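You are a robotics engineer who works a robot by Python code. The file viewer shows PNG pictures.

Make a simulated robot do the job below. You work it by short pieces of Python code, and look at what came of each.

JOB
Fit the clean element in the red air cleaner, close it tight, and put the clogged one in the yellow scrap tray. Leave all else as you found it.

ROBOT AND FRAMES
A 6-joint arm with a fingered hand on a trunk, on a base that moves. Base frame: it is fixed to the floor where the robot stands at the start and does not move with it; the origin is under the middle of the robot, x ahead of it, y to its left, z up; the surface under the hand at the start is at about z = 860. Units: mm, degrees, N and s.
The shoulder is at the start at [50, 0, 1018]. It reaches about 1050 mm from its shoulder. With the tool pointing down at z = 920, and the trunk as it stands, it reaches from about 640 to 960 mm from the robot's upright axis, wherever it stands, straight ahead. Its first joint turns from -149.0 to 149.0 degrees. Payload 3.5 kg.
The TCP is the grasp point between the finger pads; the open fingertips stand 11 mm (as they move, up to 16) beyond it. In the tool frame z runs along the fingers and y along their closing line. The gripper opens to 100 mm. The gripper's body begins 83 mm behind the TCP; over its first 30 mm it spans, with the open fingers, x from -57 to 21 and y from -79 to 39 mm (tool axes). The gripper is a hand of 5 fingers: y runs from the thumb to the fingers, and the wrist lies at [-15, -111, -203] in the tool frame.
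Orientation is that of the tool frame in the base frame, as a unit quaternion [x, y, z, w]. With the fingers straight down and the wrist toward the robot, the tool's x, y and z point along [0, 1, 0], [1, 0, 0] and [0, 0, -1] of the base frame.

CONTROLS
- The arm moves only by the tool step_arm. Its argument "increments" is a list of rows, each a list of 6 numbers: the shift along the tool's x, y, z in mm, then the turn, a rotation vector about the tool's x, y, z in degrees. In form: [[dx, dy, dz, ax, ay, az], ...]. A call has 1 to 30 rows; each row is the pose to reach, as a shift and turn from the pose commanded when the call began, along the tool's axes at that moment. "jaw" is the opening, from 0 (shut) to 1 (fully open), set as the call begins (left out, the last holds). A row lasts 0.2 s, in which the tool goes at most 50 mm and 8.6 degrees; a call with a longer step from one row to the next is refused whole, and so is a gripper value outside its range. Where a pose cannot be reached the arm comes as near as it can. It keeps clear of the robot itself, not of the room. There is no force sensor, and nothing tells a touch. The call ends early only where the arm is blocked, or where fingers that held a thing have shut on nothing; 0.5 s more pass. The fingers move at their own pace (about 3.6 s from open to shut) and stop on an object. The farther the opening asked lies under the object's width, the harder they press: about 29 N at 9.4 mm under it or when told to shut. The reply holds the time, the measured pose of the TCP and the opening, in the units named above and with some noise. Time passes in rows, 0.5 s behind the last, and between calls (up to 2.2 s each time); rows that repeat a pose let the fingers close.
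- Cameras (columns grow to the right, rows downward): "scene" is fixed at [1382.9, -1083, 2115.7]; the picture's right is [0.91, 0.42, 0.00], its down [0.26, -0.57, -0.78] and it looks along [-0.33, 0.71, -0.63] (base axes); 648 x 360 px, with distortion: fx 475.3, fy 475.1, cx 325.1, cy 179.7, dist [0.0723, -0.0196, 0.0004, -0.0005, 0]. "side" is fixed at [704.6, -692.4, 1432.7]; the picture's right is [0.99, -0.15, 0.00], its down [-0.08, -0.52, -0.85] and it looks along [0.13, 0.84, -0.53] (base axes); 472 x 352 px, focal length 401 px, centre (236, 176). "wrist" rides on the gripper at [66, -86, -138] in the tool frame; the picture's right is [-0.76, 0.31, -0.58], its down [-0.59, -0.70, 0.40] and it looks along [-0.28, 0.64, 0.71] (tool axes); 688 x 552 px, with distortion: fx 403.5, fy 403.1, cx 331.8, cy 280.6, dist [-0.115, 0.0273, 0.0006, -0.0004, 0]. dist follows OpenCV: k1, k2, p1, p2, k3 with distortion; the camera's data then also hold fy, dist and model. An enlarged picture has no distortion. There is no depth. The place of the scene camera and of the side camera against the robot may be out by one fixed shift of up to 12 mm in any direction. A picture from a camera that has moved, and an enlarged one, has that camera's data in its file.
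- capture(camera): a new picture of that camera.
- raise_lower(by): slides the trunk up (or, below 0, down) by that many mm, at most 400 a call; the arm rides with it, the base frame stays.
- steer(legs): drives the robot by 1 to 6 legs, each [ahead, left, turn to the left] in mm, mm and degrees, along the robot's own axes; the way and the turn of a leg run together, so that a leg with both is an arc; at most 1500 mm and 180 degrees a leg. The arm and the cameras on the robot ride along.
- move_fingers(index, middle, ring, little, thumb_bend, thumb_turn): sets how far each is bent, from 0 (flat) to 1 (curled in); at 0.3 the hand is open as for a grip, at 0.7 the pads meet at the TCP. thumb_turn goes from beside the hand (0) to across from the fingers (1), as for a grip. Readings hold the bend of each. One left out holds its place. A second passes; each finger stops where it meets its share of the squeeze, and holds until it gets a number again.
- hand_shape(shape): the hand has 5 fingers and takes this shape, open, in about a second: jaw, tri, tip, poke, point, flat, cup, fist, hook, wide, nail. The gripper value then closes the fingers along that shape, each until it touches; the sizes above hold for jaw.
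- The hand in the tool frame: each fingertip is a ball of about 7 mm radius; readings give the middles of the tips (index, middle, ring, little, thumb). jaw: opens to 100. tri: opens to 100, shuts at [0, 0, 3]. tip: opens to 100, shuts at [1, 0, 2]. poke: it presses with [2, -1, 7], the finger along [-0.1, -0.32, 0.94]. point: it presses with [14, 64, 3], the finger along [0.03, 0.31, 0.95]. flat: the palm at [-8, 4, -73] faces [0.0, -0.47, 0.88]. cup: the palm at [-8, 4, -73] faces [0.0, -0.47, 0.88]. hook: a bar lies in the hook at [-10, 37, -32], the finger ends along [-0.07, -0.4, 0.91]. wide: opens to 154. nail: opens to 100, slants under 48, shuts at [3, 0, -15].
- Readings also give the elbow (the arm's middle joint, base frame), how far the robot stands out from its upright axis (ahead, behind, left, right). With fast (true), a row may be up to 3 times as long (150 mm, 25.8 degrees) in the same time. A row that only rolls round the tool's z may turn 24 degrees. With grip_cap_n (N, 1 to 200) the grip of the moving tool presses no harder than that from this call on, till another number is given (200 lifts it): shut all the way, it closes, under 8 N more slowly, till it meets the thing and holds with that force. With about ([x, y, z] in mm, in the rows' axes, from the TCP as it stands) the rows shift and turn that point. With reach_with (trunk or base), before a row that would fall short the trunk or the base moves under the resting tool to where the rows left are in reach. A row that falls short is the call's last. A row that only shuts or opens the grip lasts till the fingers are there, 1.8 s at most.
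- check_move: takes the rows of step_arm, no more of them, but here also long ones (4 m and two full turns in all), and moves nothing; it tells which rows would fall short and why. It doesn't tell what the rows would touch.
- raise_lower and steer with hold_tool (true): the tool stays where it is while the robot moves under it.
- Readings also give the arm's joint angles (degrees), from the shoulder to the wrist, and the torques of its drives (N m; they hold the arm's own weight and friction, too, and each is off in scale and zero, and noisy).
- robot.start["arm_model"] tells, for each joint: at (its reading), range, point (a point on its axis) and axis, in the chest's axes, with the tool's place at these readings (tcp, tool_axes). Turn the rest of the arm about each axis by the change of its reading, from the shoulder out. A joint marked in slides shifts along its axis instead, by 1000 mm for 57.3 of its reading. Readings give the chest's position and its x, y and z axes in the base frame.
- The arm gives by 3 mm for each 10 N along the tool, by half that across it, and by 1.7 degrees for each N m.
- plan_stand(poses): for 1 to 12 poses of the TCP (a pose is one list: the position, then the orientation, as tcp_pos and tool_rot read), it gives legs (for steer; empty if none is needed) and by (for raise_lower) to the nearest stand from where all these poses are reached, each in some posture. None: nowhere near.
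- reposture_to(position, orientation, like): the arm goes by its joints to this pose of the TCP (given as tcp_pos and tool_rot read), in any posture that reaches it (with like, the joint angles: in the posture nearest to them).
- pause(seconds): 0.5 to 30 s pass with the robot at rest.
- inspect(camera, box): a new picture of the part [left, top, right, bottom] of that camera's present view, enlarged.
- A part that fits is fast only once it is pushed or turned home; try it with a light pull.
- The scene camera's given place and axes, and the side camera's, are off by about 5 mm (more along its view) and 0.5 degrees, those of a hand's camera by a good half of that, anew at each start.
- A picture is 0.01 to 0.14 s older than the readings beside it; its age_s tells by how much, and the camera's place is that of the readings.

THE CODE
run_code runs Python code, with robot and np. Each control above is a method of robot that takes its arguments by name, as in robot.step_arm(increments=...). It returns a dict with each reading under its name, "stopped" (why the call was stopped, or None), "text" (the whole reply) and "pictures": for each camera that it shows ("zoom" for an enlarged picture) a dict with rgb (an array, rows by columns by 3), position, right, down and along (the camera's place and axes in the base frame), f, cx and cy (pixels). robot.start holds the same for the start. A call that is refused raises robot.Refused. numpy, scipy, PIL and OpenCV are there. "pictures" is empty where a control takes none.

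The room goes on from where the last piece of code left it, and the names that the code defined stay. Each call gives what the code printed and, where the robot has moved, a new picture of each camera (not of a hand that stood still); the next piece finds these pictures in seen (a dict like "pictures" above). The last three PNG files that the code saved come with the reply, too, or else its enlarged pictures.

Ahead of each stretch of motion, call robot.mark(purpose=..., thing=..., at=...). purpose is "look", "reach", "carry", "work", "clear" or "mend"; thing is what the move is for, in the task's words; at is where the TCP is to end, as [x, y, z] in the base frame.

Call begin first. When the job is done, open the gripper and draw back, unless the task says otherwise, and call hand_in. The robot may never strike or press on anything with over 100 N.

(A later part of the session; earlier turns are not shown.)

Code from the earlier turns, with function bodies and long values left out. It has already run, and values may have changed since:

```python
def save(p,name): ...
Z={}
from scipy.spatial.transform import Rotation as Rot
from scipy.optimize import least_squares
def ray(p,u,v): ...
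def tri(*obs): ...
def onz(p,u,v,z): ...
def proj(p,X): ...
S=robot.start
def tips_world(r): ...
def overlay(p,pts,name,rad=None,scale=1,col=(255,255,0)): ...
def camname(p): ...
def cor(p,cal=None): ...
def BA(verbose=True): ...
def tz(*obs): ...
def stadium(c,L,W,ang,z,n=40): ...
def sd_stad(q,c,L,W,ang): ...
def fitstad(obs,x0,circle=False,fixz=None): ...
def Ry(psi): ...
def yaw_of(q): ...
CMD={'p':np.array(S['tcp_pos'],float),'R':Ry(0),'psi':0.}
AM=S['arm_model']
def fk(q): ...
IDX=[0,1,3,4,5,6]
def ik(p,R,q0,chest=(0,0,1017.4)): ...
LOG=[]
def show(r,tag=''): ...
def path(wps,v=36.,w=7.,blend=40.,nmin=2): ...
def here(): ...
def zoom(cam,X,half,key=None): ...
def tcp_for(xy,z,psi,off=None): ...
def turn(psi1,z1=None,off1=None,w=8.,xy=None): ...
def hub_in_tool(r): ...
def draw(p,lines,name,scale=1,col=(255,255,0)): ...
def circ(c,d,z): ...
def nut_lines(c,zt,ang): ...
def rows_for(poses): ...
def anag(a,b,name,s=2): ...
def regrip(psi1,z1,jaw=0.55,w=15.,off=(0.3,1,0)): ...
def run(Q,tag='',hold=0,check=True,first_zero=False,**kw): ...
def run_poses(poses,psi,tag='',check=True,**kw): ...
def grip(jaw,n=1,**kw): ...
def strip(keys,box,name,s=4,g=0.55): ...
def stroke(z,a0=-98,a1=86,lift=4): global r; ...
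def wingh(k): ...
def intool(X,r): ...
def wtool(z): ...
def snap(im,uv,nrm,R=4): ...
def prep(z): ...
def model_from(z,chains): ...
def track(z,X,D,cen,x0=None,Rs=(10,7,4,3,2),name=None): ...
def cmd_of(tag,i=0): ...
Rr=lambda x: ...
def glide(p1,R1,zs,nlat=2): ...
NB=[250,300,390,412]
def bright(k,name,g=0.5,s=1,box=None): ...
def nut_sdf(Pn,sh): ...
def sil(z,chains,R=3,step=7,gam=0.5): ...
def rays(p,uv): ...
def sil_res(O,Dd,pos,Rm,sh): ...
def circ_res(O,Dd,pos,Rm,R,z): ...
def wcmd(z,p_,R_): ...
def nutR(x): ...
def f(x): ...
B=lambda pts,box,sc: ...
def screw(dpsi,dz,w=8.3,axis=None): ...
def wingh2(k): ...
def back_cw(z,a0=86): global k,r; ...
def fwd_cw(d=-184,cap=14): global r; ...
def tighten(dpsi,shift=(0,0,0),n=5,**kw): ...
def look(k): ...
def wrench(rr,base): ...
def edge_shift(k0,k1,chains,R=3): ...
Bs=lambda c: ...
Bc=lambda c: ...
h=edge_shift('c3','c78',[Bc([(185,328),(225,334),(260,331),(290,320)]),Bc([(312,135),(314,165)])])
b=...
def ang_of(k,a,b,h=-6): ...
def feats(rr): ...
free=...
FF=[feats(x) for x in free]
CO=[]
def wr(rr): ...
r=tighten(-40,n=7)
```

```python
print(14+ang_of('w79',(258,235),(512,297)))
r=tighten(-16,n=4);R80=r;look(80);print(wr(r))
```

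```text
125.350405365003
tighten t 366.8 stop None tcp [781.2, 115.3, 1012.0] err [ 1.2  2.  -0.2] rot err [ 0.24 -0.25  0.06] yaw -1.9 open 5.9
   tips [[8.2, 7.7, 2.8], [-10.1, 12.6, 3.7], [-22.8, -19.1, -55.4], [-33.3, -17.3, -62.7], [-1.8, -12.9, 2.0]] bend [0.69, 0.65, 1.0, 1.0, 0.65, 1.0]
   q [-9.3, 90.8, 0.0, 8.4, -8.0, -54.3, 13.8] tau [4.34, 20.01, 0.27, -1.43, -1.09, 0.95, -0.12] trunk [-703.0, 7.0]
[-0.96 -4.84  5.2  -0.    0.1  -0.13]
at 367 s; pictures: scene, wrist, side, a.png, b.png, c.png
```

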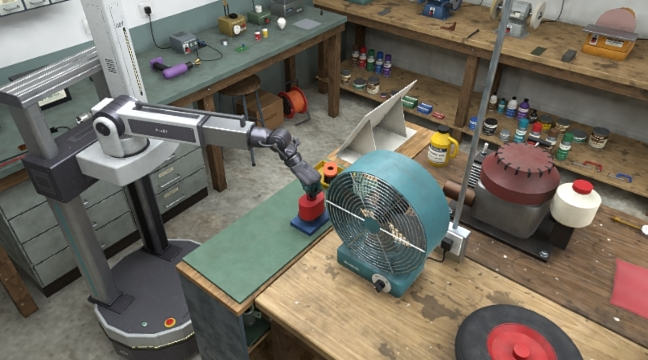

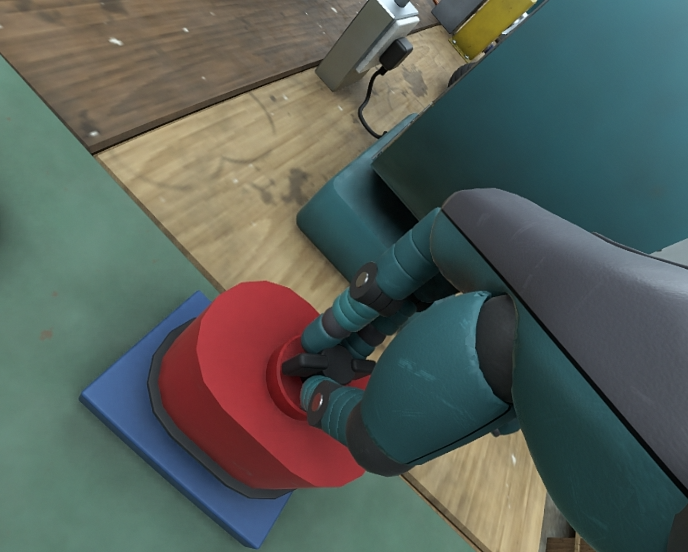

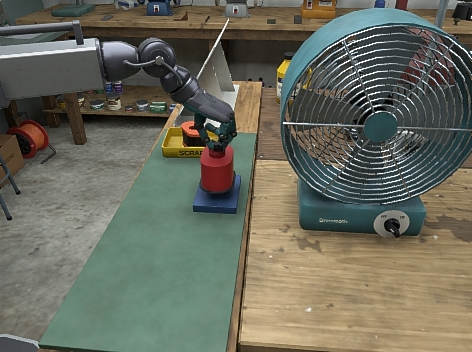

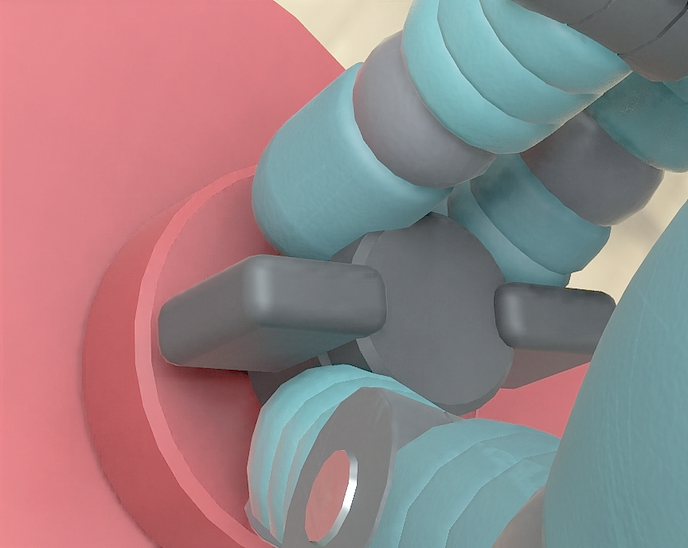

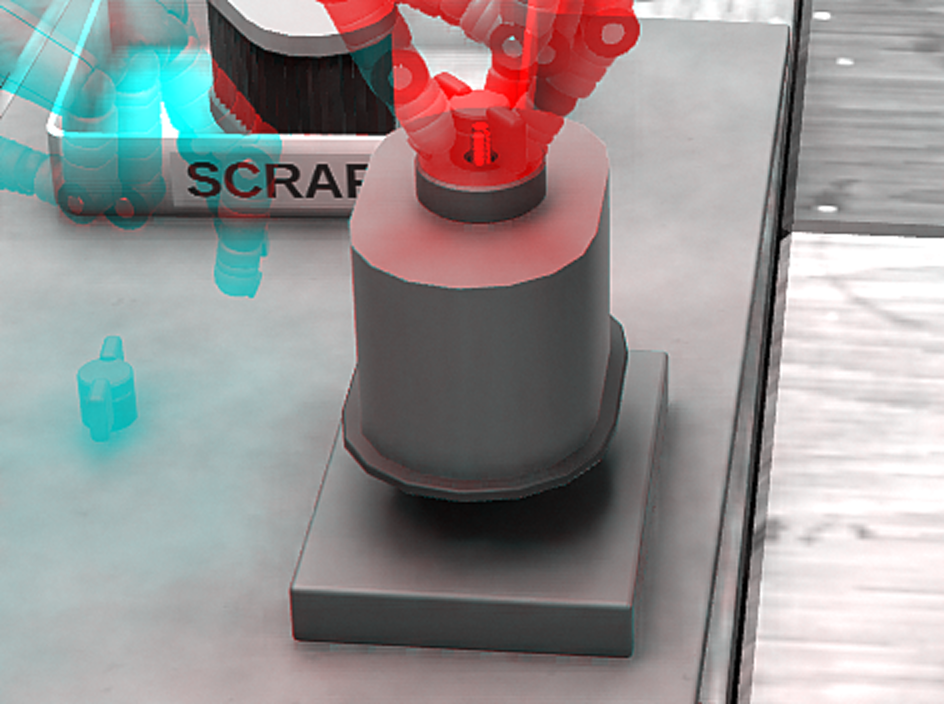

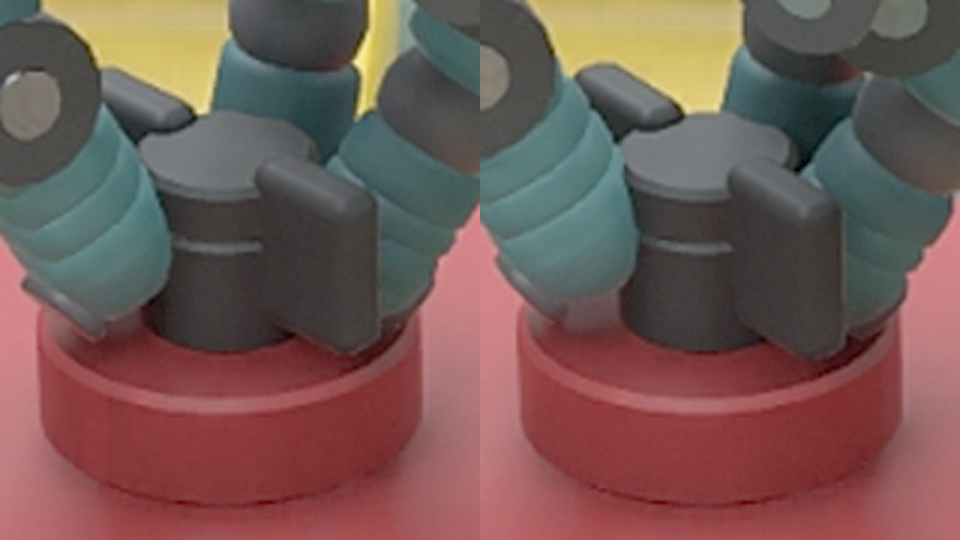

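```python
print(-2+ang_of('w80',(258,255),(512,283)))
Z['c80']=robot.inspect(camera='scene',box=[275,175,345,240])['pictures']['zoom']
def edge_meas(k0,k1,chains,d0=(0,0),R=2.5):
    im0=prep(Z[k0]);im1=prep(Z[k1]);N=[];U=[];H=[]
    for pts,h in chains:
        pts=np.array(pts,float)
        for a,b in zip(pts[:-1],pts[1:]):
            l=np.linalg.norm(b-a);n=np.array([-(b-a)[1],(b-a)[0]])/l;m=max(1,int(l))
            for t in (np.arange(m)+.5)/m: U.append(a+t*(b-a));N.append(n);H.append(h)
    U=np.array(U);N=np.array(N);q0,o0=snap(im0,U,N,2.5);q1,o1=snap(im1,q0+d0,N,R);ok=o0&o1
    p=cor(Z[k0]);X=np.array([onz(p,*q,h) for q,h in zip(q0,H)])
    return p,X[ok],q1[ok],N[ok]
M=[edge_meas('s1','s80',[([(146,284),(165,232)],891),([(143,298),(143,316)],881),([(313,310),(313,326)],881),([(316,177),(332,178)],891),([(335,183),(335,198)],881),([(150,321),(305,330)],873)],(1.5,-0.8)),
   edge_meas('c1','c80',[([(216,253),(250,227)],891),([(212,261),(212,274)],881),([(216,280),(316,337)],873),([(326,336),(420,260)],873)],(1.5,-0.5))]
def f(x):
    o=[]
    for p,X,q,N in M:
        c_=np.array([779.93,111.7,0]);Y=Rot.from_euler('z',x[2],degrees=True).apply(X-c_)+c_+[x[0],x[1],0];o.append(((proj(p,Y)-q)*N).sum(1))
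    return np.concatenate(o)
s=least_squares(f,[0.5,0.5,0.5],loss='cauchy',f_scale=0.2);print('base shift',s.x,np.median(abs(s.fun)))
def dz_of(k0,k1,chains,d0):
    p,X,q,N=edge_meas(k0,k1,chains,d0,2)
    t=least_squares(lambda z:((proj(p,X+[s.x[0],s.x[1],z[0]])-q)*N).sum(1),[0.],loss='cauchy',f_scale=0.2);return t.x,np.median(abs(t.fun))
for k1 in ('s74b','s78b','s79b','s80b'):
    print(k1,'hub bottom',dz_of('s3',k1,[(Bs([(140,328),(150,336),(165,343)]),998.7)],(2,-1)),'hub top',dz_of('s3',k1,[(Bs([(140,142),(160,128),(195,119)]),1016)],(2,-1)),'boss',dz_of('s3',k1,[(Bs([(130,402),(180,412),(230,415),(290,410),(330,400)]),998)],(1,-1.5)),'tray',edge_shift('s3',k1,[[(5,135),(105,140)],[(291,30),(289,95)]]))
```

```text
115.80166378089801
base shift [0.54 0.81 1.03] 0.1013035289996656
s74b hub bottom (array([0.49]), np.float64(0.28132612303877935)) hub top (array([-0.12]), np.float64(0.22155673535771048)) boss (array([0.16]), np.float64(0.0980140639303635)) tray [2.52 0.11]
s78b hub bottom (array([0.06]), np.float64(0.031758372956218306)) hub top (array([-0.09]), np.float64(0.09848449040077985)) boss (array([0.13]), np.float64(0.04400542922999898)) tray [   7.97 -207.36]
s79b hub bottom (array([-0.]), np.float64(0.08231931167135578)) hub top (array([-0.33]), np.float64(0.29137039372194706)) boss (array([0.06]), np.float64(0.0971265285549952)) tray [ 0.58 -3.65]
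s80b hub bottom (array([-0.08]), np.float64(0.06637369613296384)) hub top (array([-0.26]), np.float64(0.11563639281073046)) boss (array([0.04]), np.float64(0.09420623409570758)) tray [1.77 0.16]
at 367 s; pictures: 478_zoom.png
```

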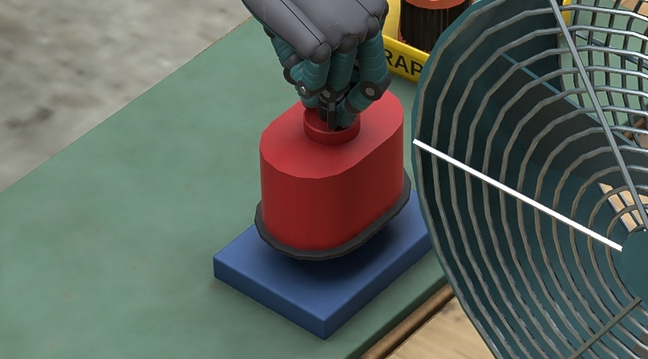

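```python
r=tighten(-22,(0.2,1.4,-1.0),n=5,grip_cap_n=200);R81=r;look(81);print(wr(r))
k1='s81b';print('hub bottom',dz_of('s3',k1,[(Bs([(140,328),(150,336),(165,343)]),998.7)],(2,-1)),'boss',dz_of('s3',k1,[(Bs([(130,402),(180,412),(230,415),(290,410),(330,400)]),998)],(1,-1.5)))
```

```text
tighten t 368.3 stop None tcp [780.9, 114.5, 1010.3] err [ 0.2 -0.2 -0.9] rot err [-0.07 -0.32  0.49] yaw -23.5 open 0.9
   tips [[9.4, 6.9, 2.7], [-8.6, 12.1, 4.7], [-22.8, -19.1, -55.4], [-33.3, -17.3, -62.7], [-2.0, -12.0, 3.0]] bend [0.7, 0.65, 1.0, 1.0, 0.66, 1.0]
   q [-13.0, 90.7, 0.0, 9.1, -24.1, -61.3, 42.5] tau [2.32, 16.01, 0.47, -2.91, -0.66, -0.01, 0.1] trunk [-703.0, 7.0]
[-2.69 -2.09 -0.4   0.09 -0.12 -0.31]
hub bottom (array([-0.47]), np.float64(0.051086825584753054)) boss (array([-0.49]), np.float64(0.054100422196807316))
at 368 s; pictures: scene, wrist, side, a.png, b.png, c.png
```

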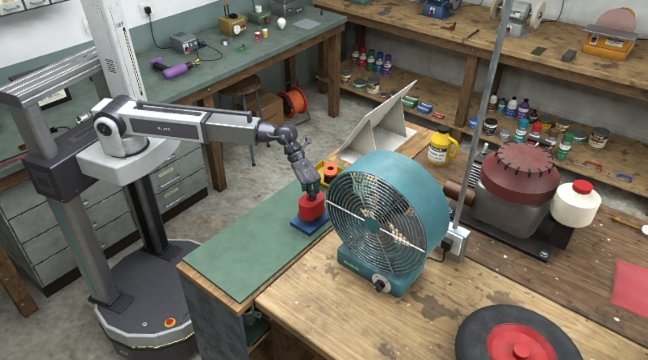

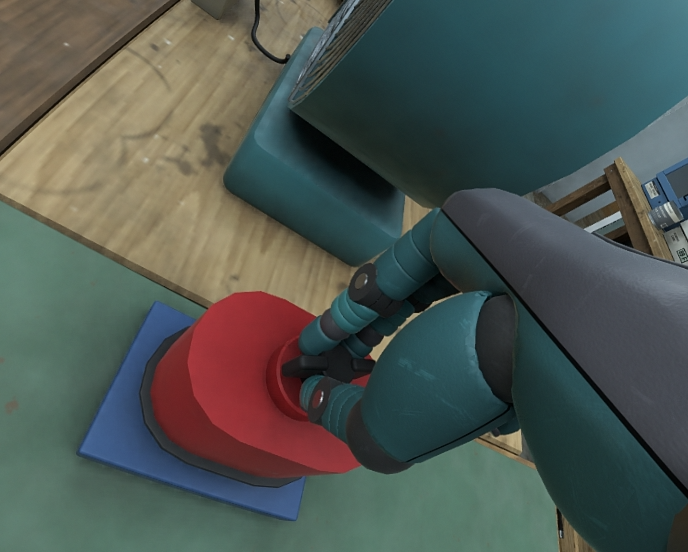

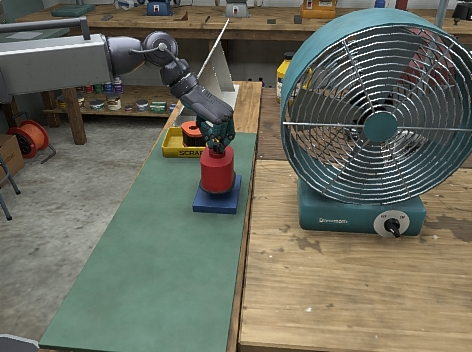

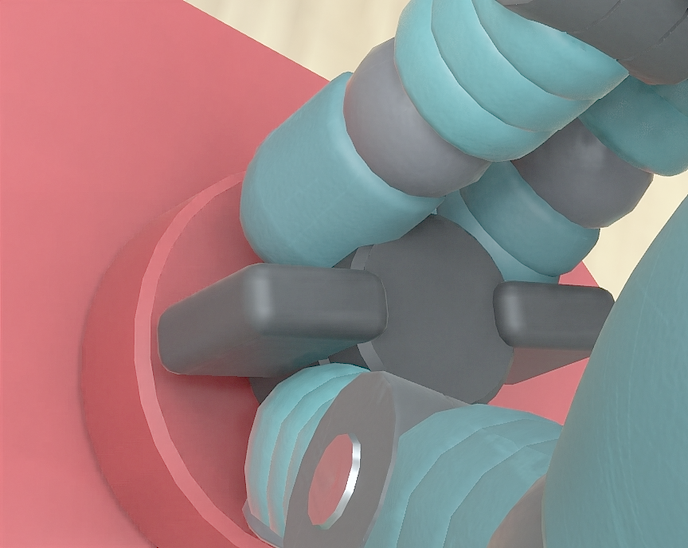

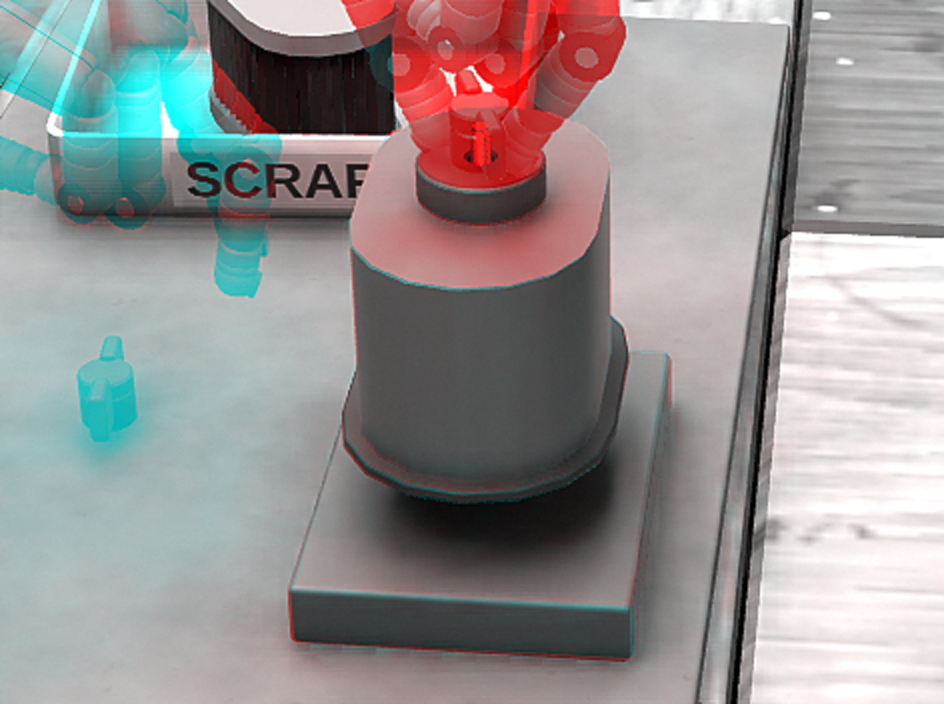

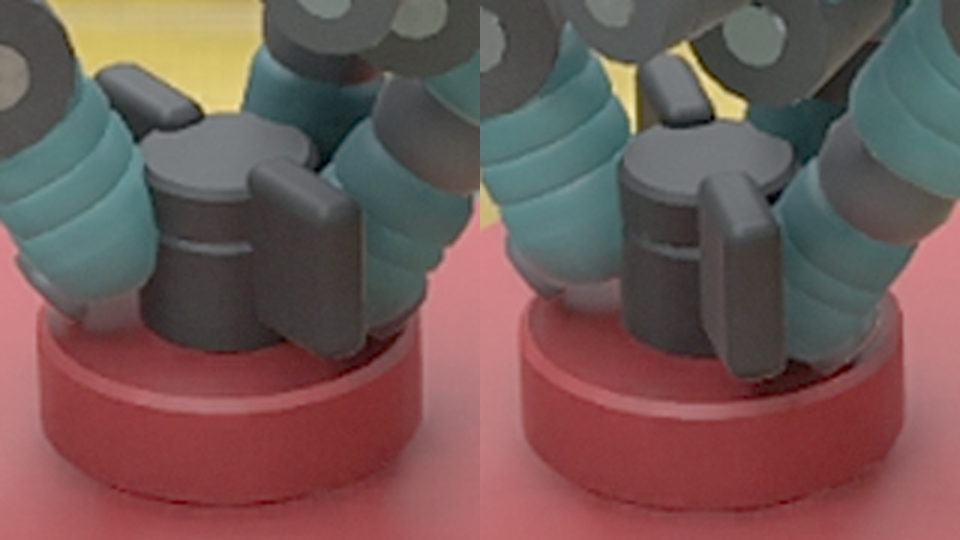

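```python
print(-23.5+ang_of('w81',(258,262),(510,281)))
r=tighten(-21,(0.3,0.3,-0.8),n=5);R82=r;look(82);print(wr(r))
```

```text
95.93303164445949
tighten t 369.8 stop None tcp [782.8, 112.8, 1011.5] err [ 1.3 -1.9  1.1] rot err [-0.08 -0.41  1.05] yaw -43.9 open 0.8
   tips [[7.7, 4.0, 0.2], [-7.6, 13.3, 5.9], [-22.8, -19.1, -55.4], [-33.3, -17.3, -62.7], [-2.0, -12.0, 3.0]] bend [0.71, 0.64, 1.0, 1.0, 0.66, 1.0]
   q [-15.5, 90.7, 0.0, 10.6, -32.8, -72.5, 64.5] tau [2.54, 15.45, -0.42, -2.22, -0.73, -0.62, 0.26] trunk [-703.0, 7.0]
[-1.96 -1.83 -1.64  0.01  0.11 -0.63]
at 370 s; pictures: scene, wrist, side, a.png, b.png, c.png
```

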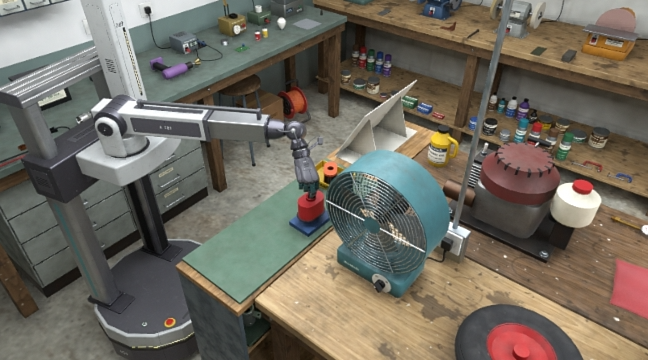

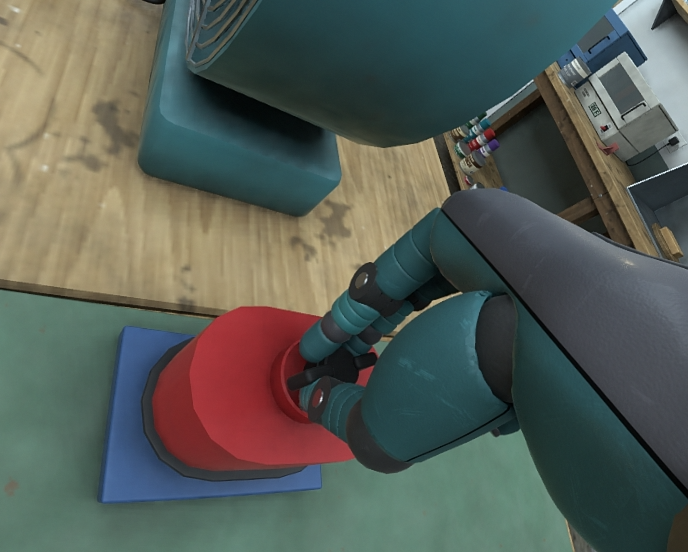

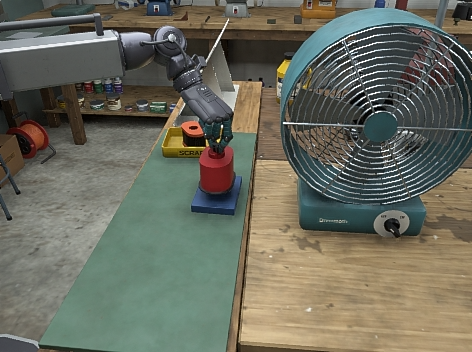

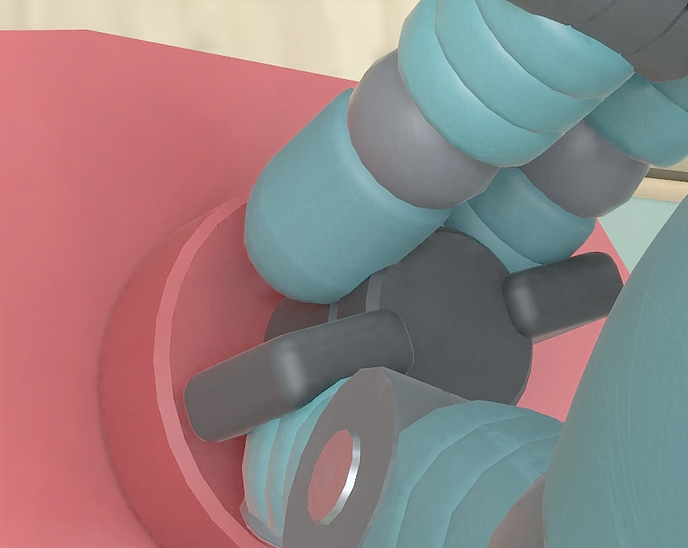

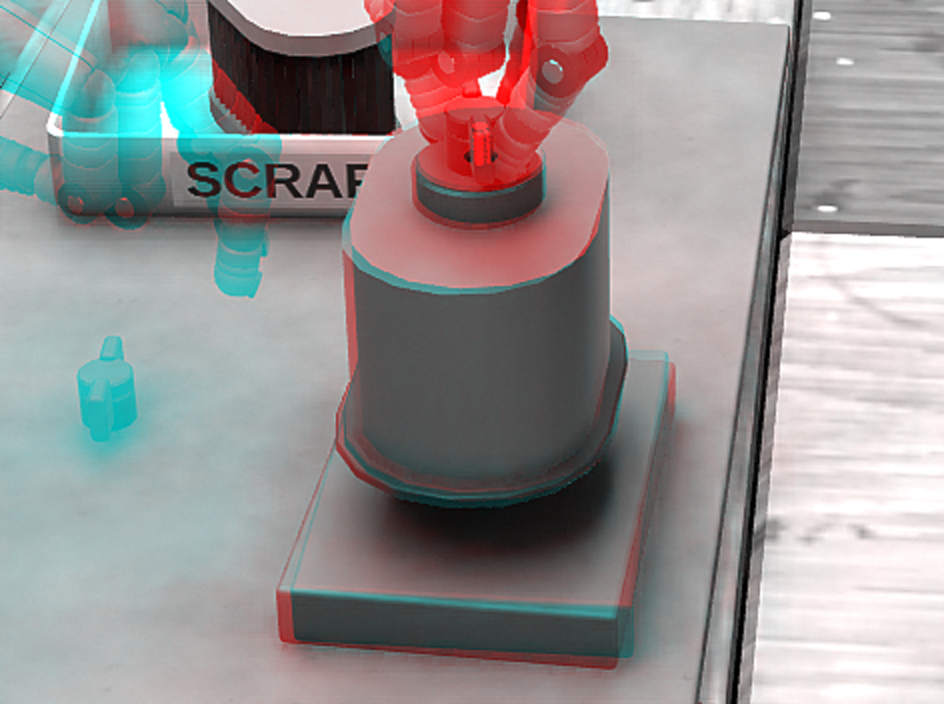

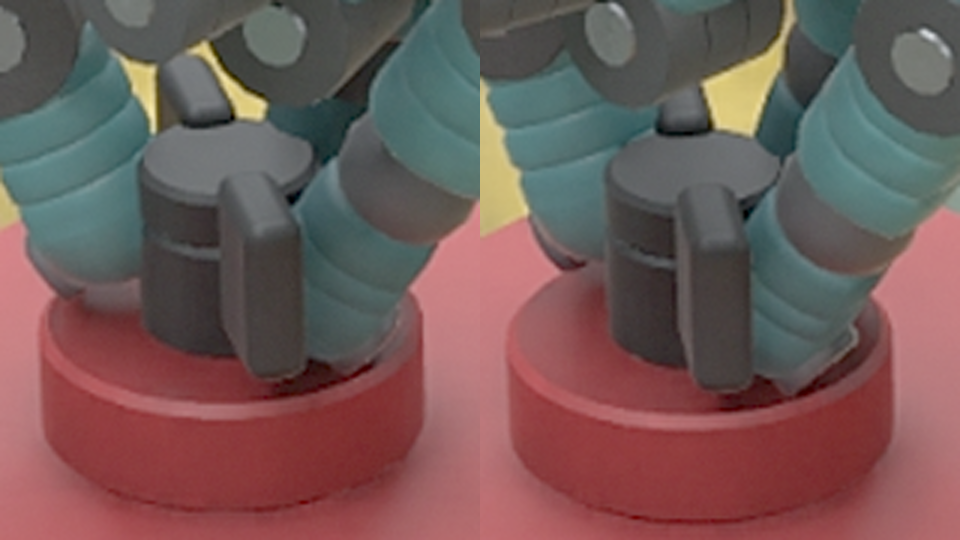

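```python
robot.mark(purpose='clear',thing='wing nut of the red air cleaner',at=[680,100,1160])
r=grip(0.5)
r=run(path([([*CMD['p'][:2],1085],-38),([680,100,1160],-10)],v=32,blend=40),'clear',jaw=1.0)
Z['s83']=robot.inspect(camera='side',box=[176,130,256,220])['pictures']['zoom'];Z['c83']=robot.inspect(camera='scene',box=[275,155,345,240])['pictures']['zoom'];zoom('wrist',[780,111,950],100,'w83')
```

```text
grip 0.50 t 371.8 stop None tcp [781.4, 113.2, 1011.3] err [-0.1 -1.5  0.9] rot err [-0.09  0.21  0.03] yaw -45.0 open 52.9
   tips [[9.4, 32.4, 3.9], [-8.7, 32.1, 4.3], [-24.4, -16.6, -40.7], [-33.5, -15.6, -48.8], [-0.1, -32.5, 2.8]] bend [0.5, 0.5, 0.94, 0.96, 0.49, 1.0]
   q [-15.7, 90.7, 0.0, 10.8, -33.1, -73.6, 65.3] tau [2.15, 16.95, 0.03, 0.37, -0.66, 0.42, -0.13] trunk [-703.0, 7.0]
clear t 373.9 stop None tcp [679.6, 98.5, 1160.8] err [-0.4 -1.5  0.8] rot err [-0.16  0.01  0.02] yaw -10.0 open 99.6
   tips [[8.6, 54.6, 0.0], [-9.3, 57.4, 3.5], [-24.4, -16.6, -40.7], [-33.5, -15.6, -48.8], [0.5, -57.6, 3.1]] bend [0.3, 0.3, 0.94, 0.96, 0.28, 0.98]
   q [-11.1, 106.7, 0.0, 4.1, -13.2, -72.0, 21.1] tau [1.27, 13.85, 0.67, 7.86, -0.22, 0.91, -0.04] trunk [-703.0, 7.0]
at 374 s; pictures: scene, wrist, side, 494_zoom.png, 495_zoom.png, 497_zoom.png
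```

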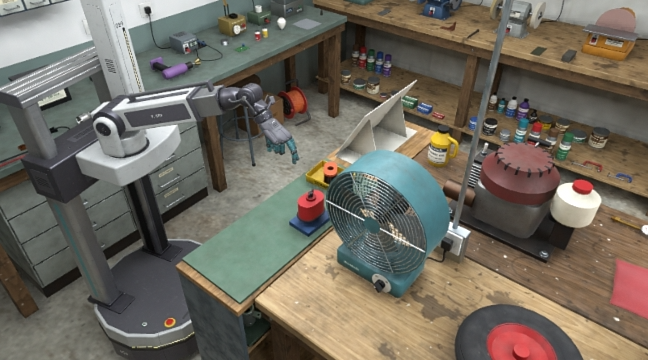

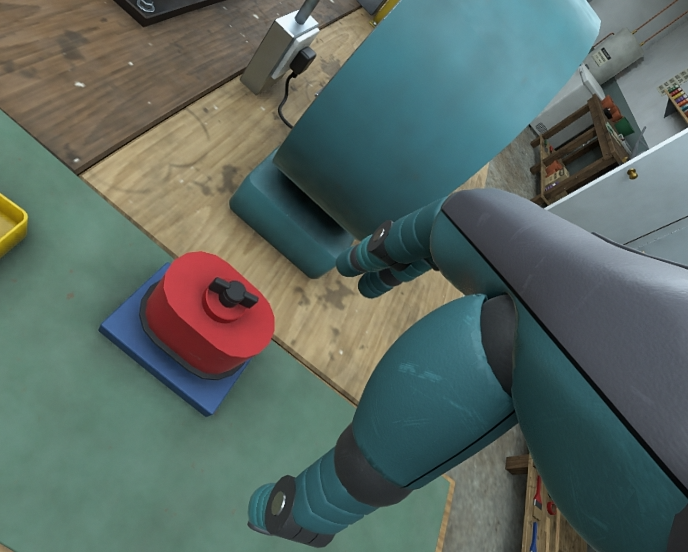

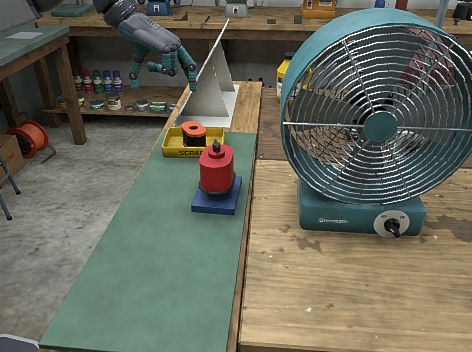

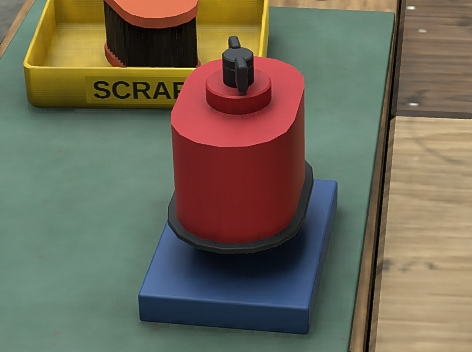

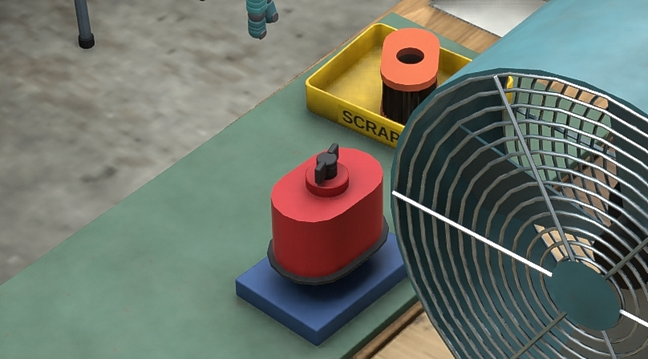

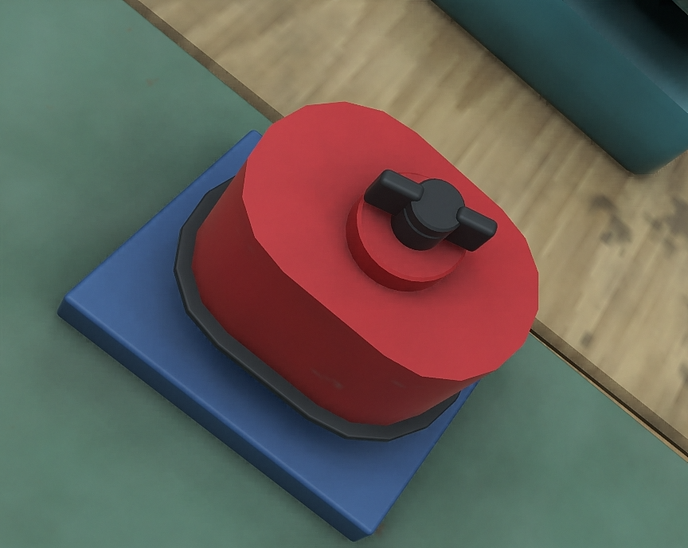

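```python
anag(S['pictures']['scene'],seen['scene'],'a.png',2);anag(S['pictures']['side'],seen['side'],'b.png',2)
p=cor(Z['w83']);a=onz(p,387,170,1018);b=onz(p,464,207,1018);print('nut angle',np.degrees(np.arctan2(*(a-b)[1::-1])))
a=onz(p,66,298,891);b=onz(p,370,533,891);print('base angle',np.degrees(np.arctan2(*(a-b)[1::-1])),'nut top',tz(('w83',436,204),('s83',238,54)))
```

```text
nut angle 91.71141554167288
base angle 73.31598054307368 nut top (array([ 779.2,  110.3, 1015.5]), [0.4, 0.4])
at 374 s; pictures: a.png, b.png
```

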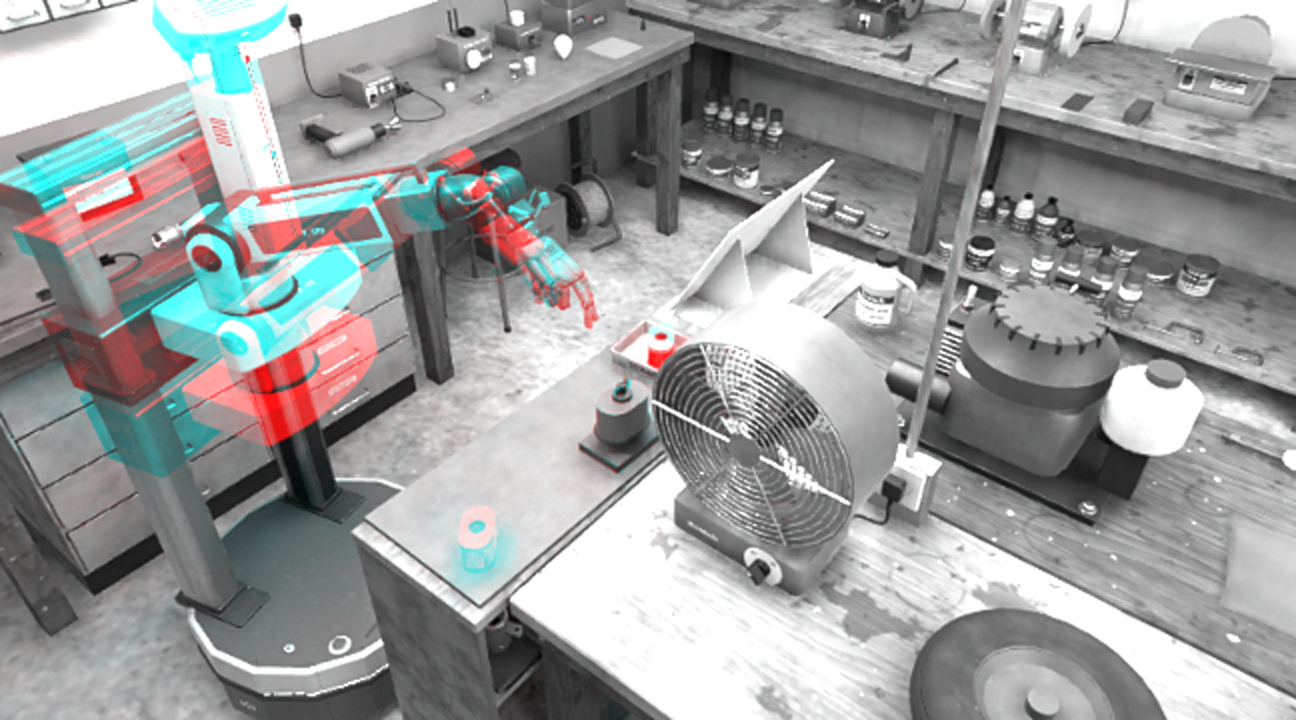

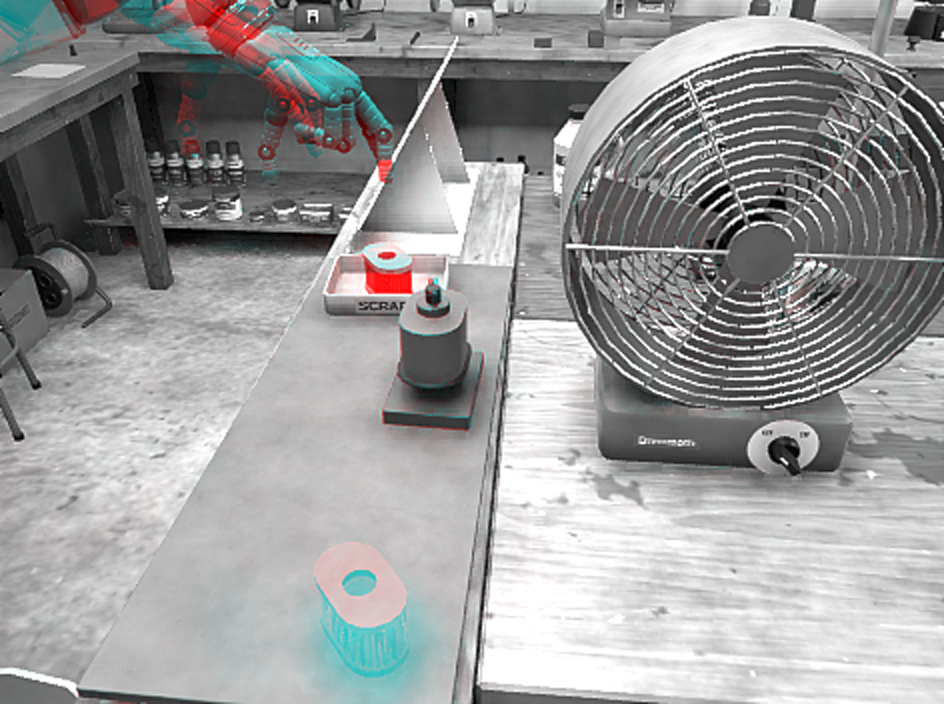

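Request:
hand_in()

```text
Handed in.
```

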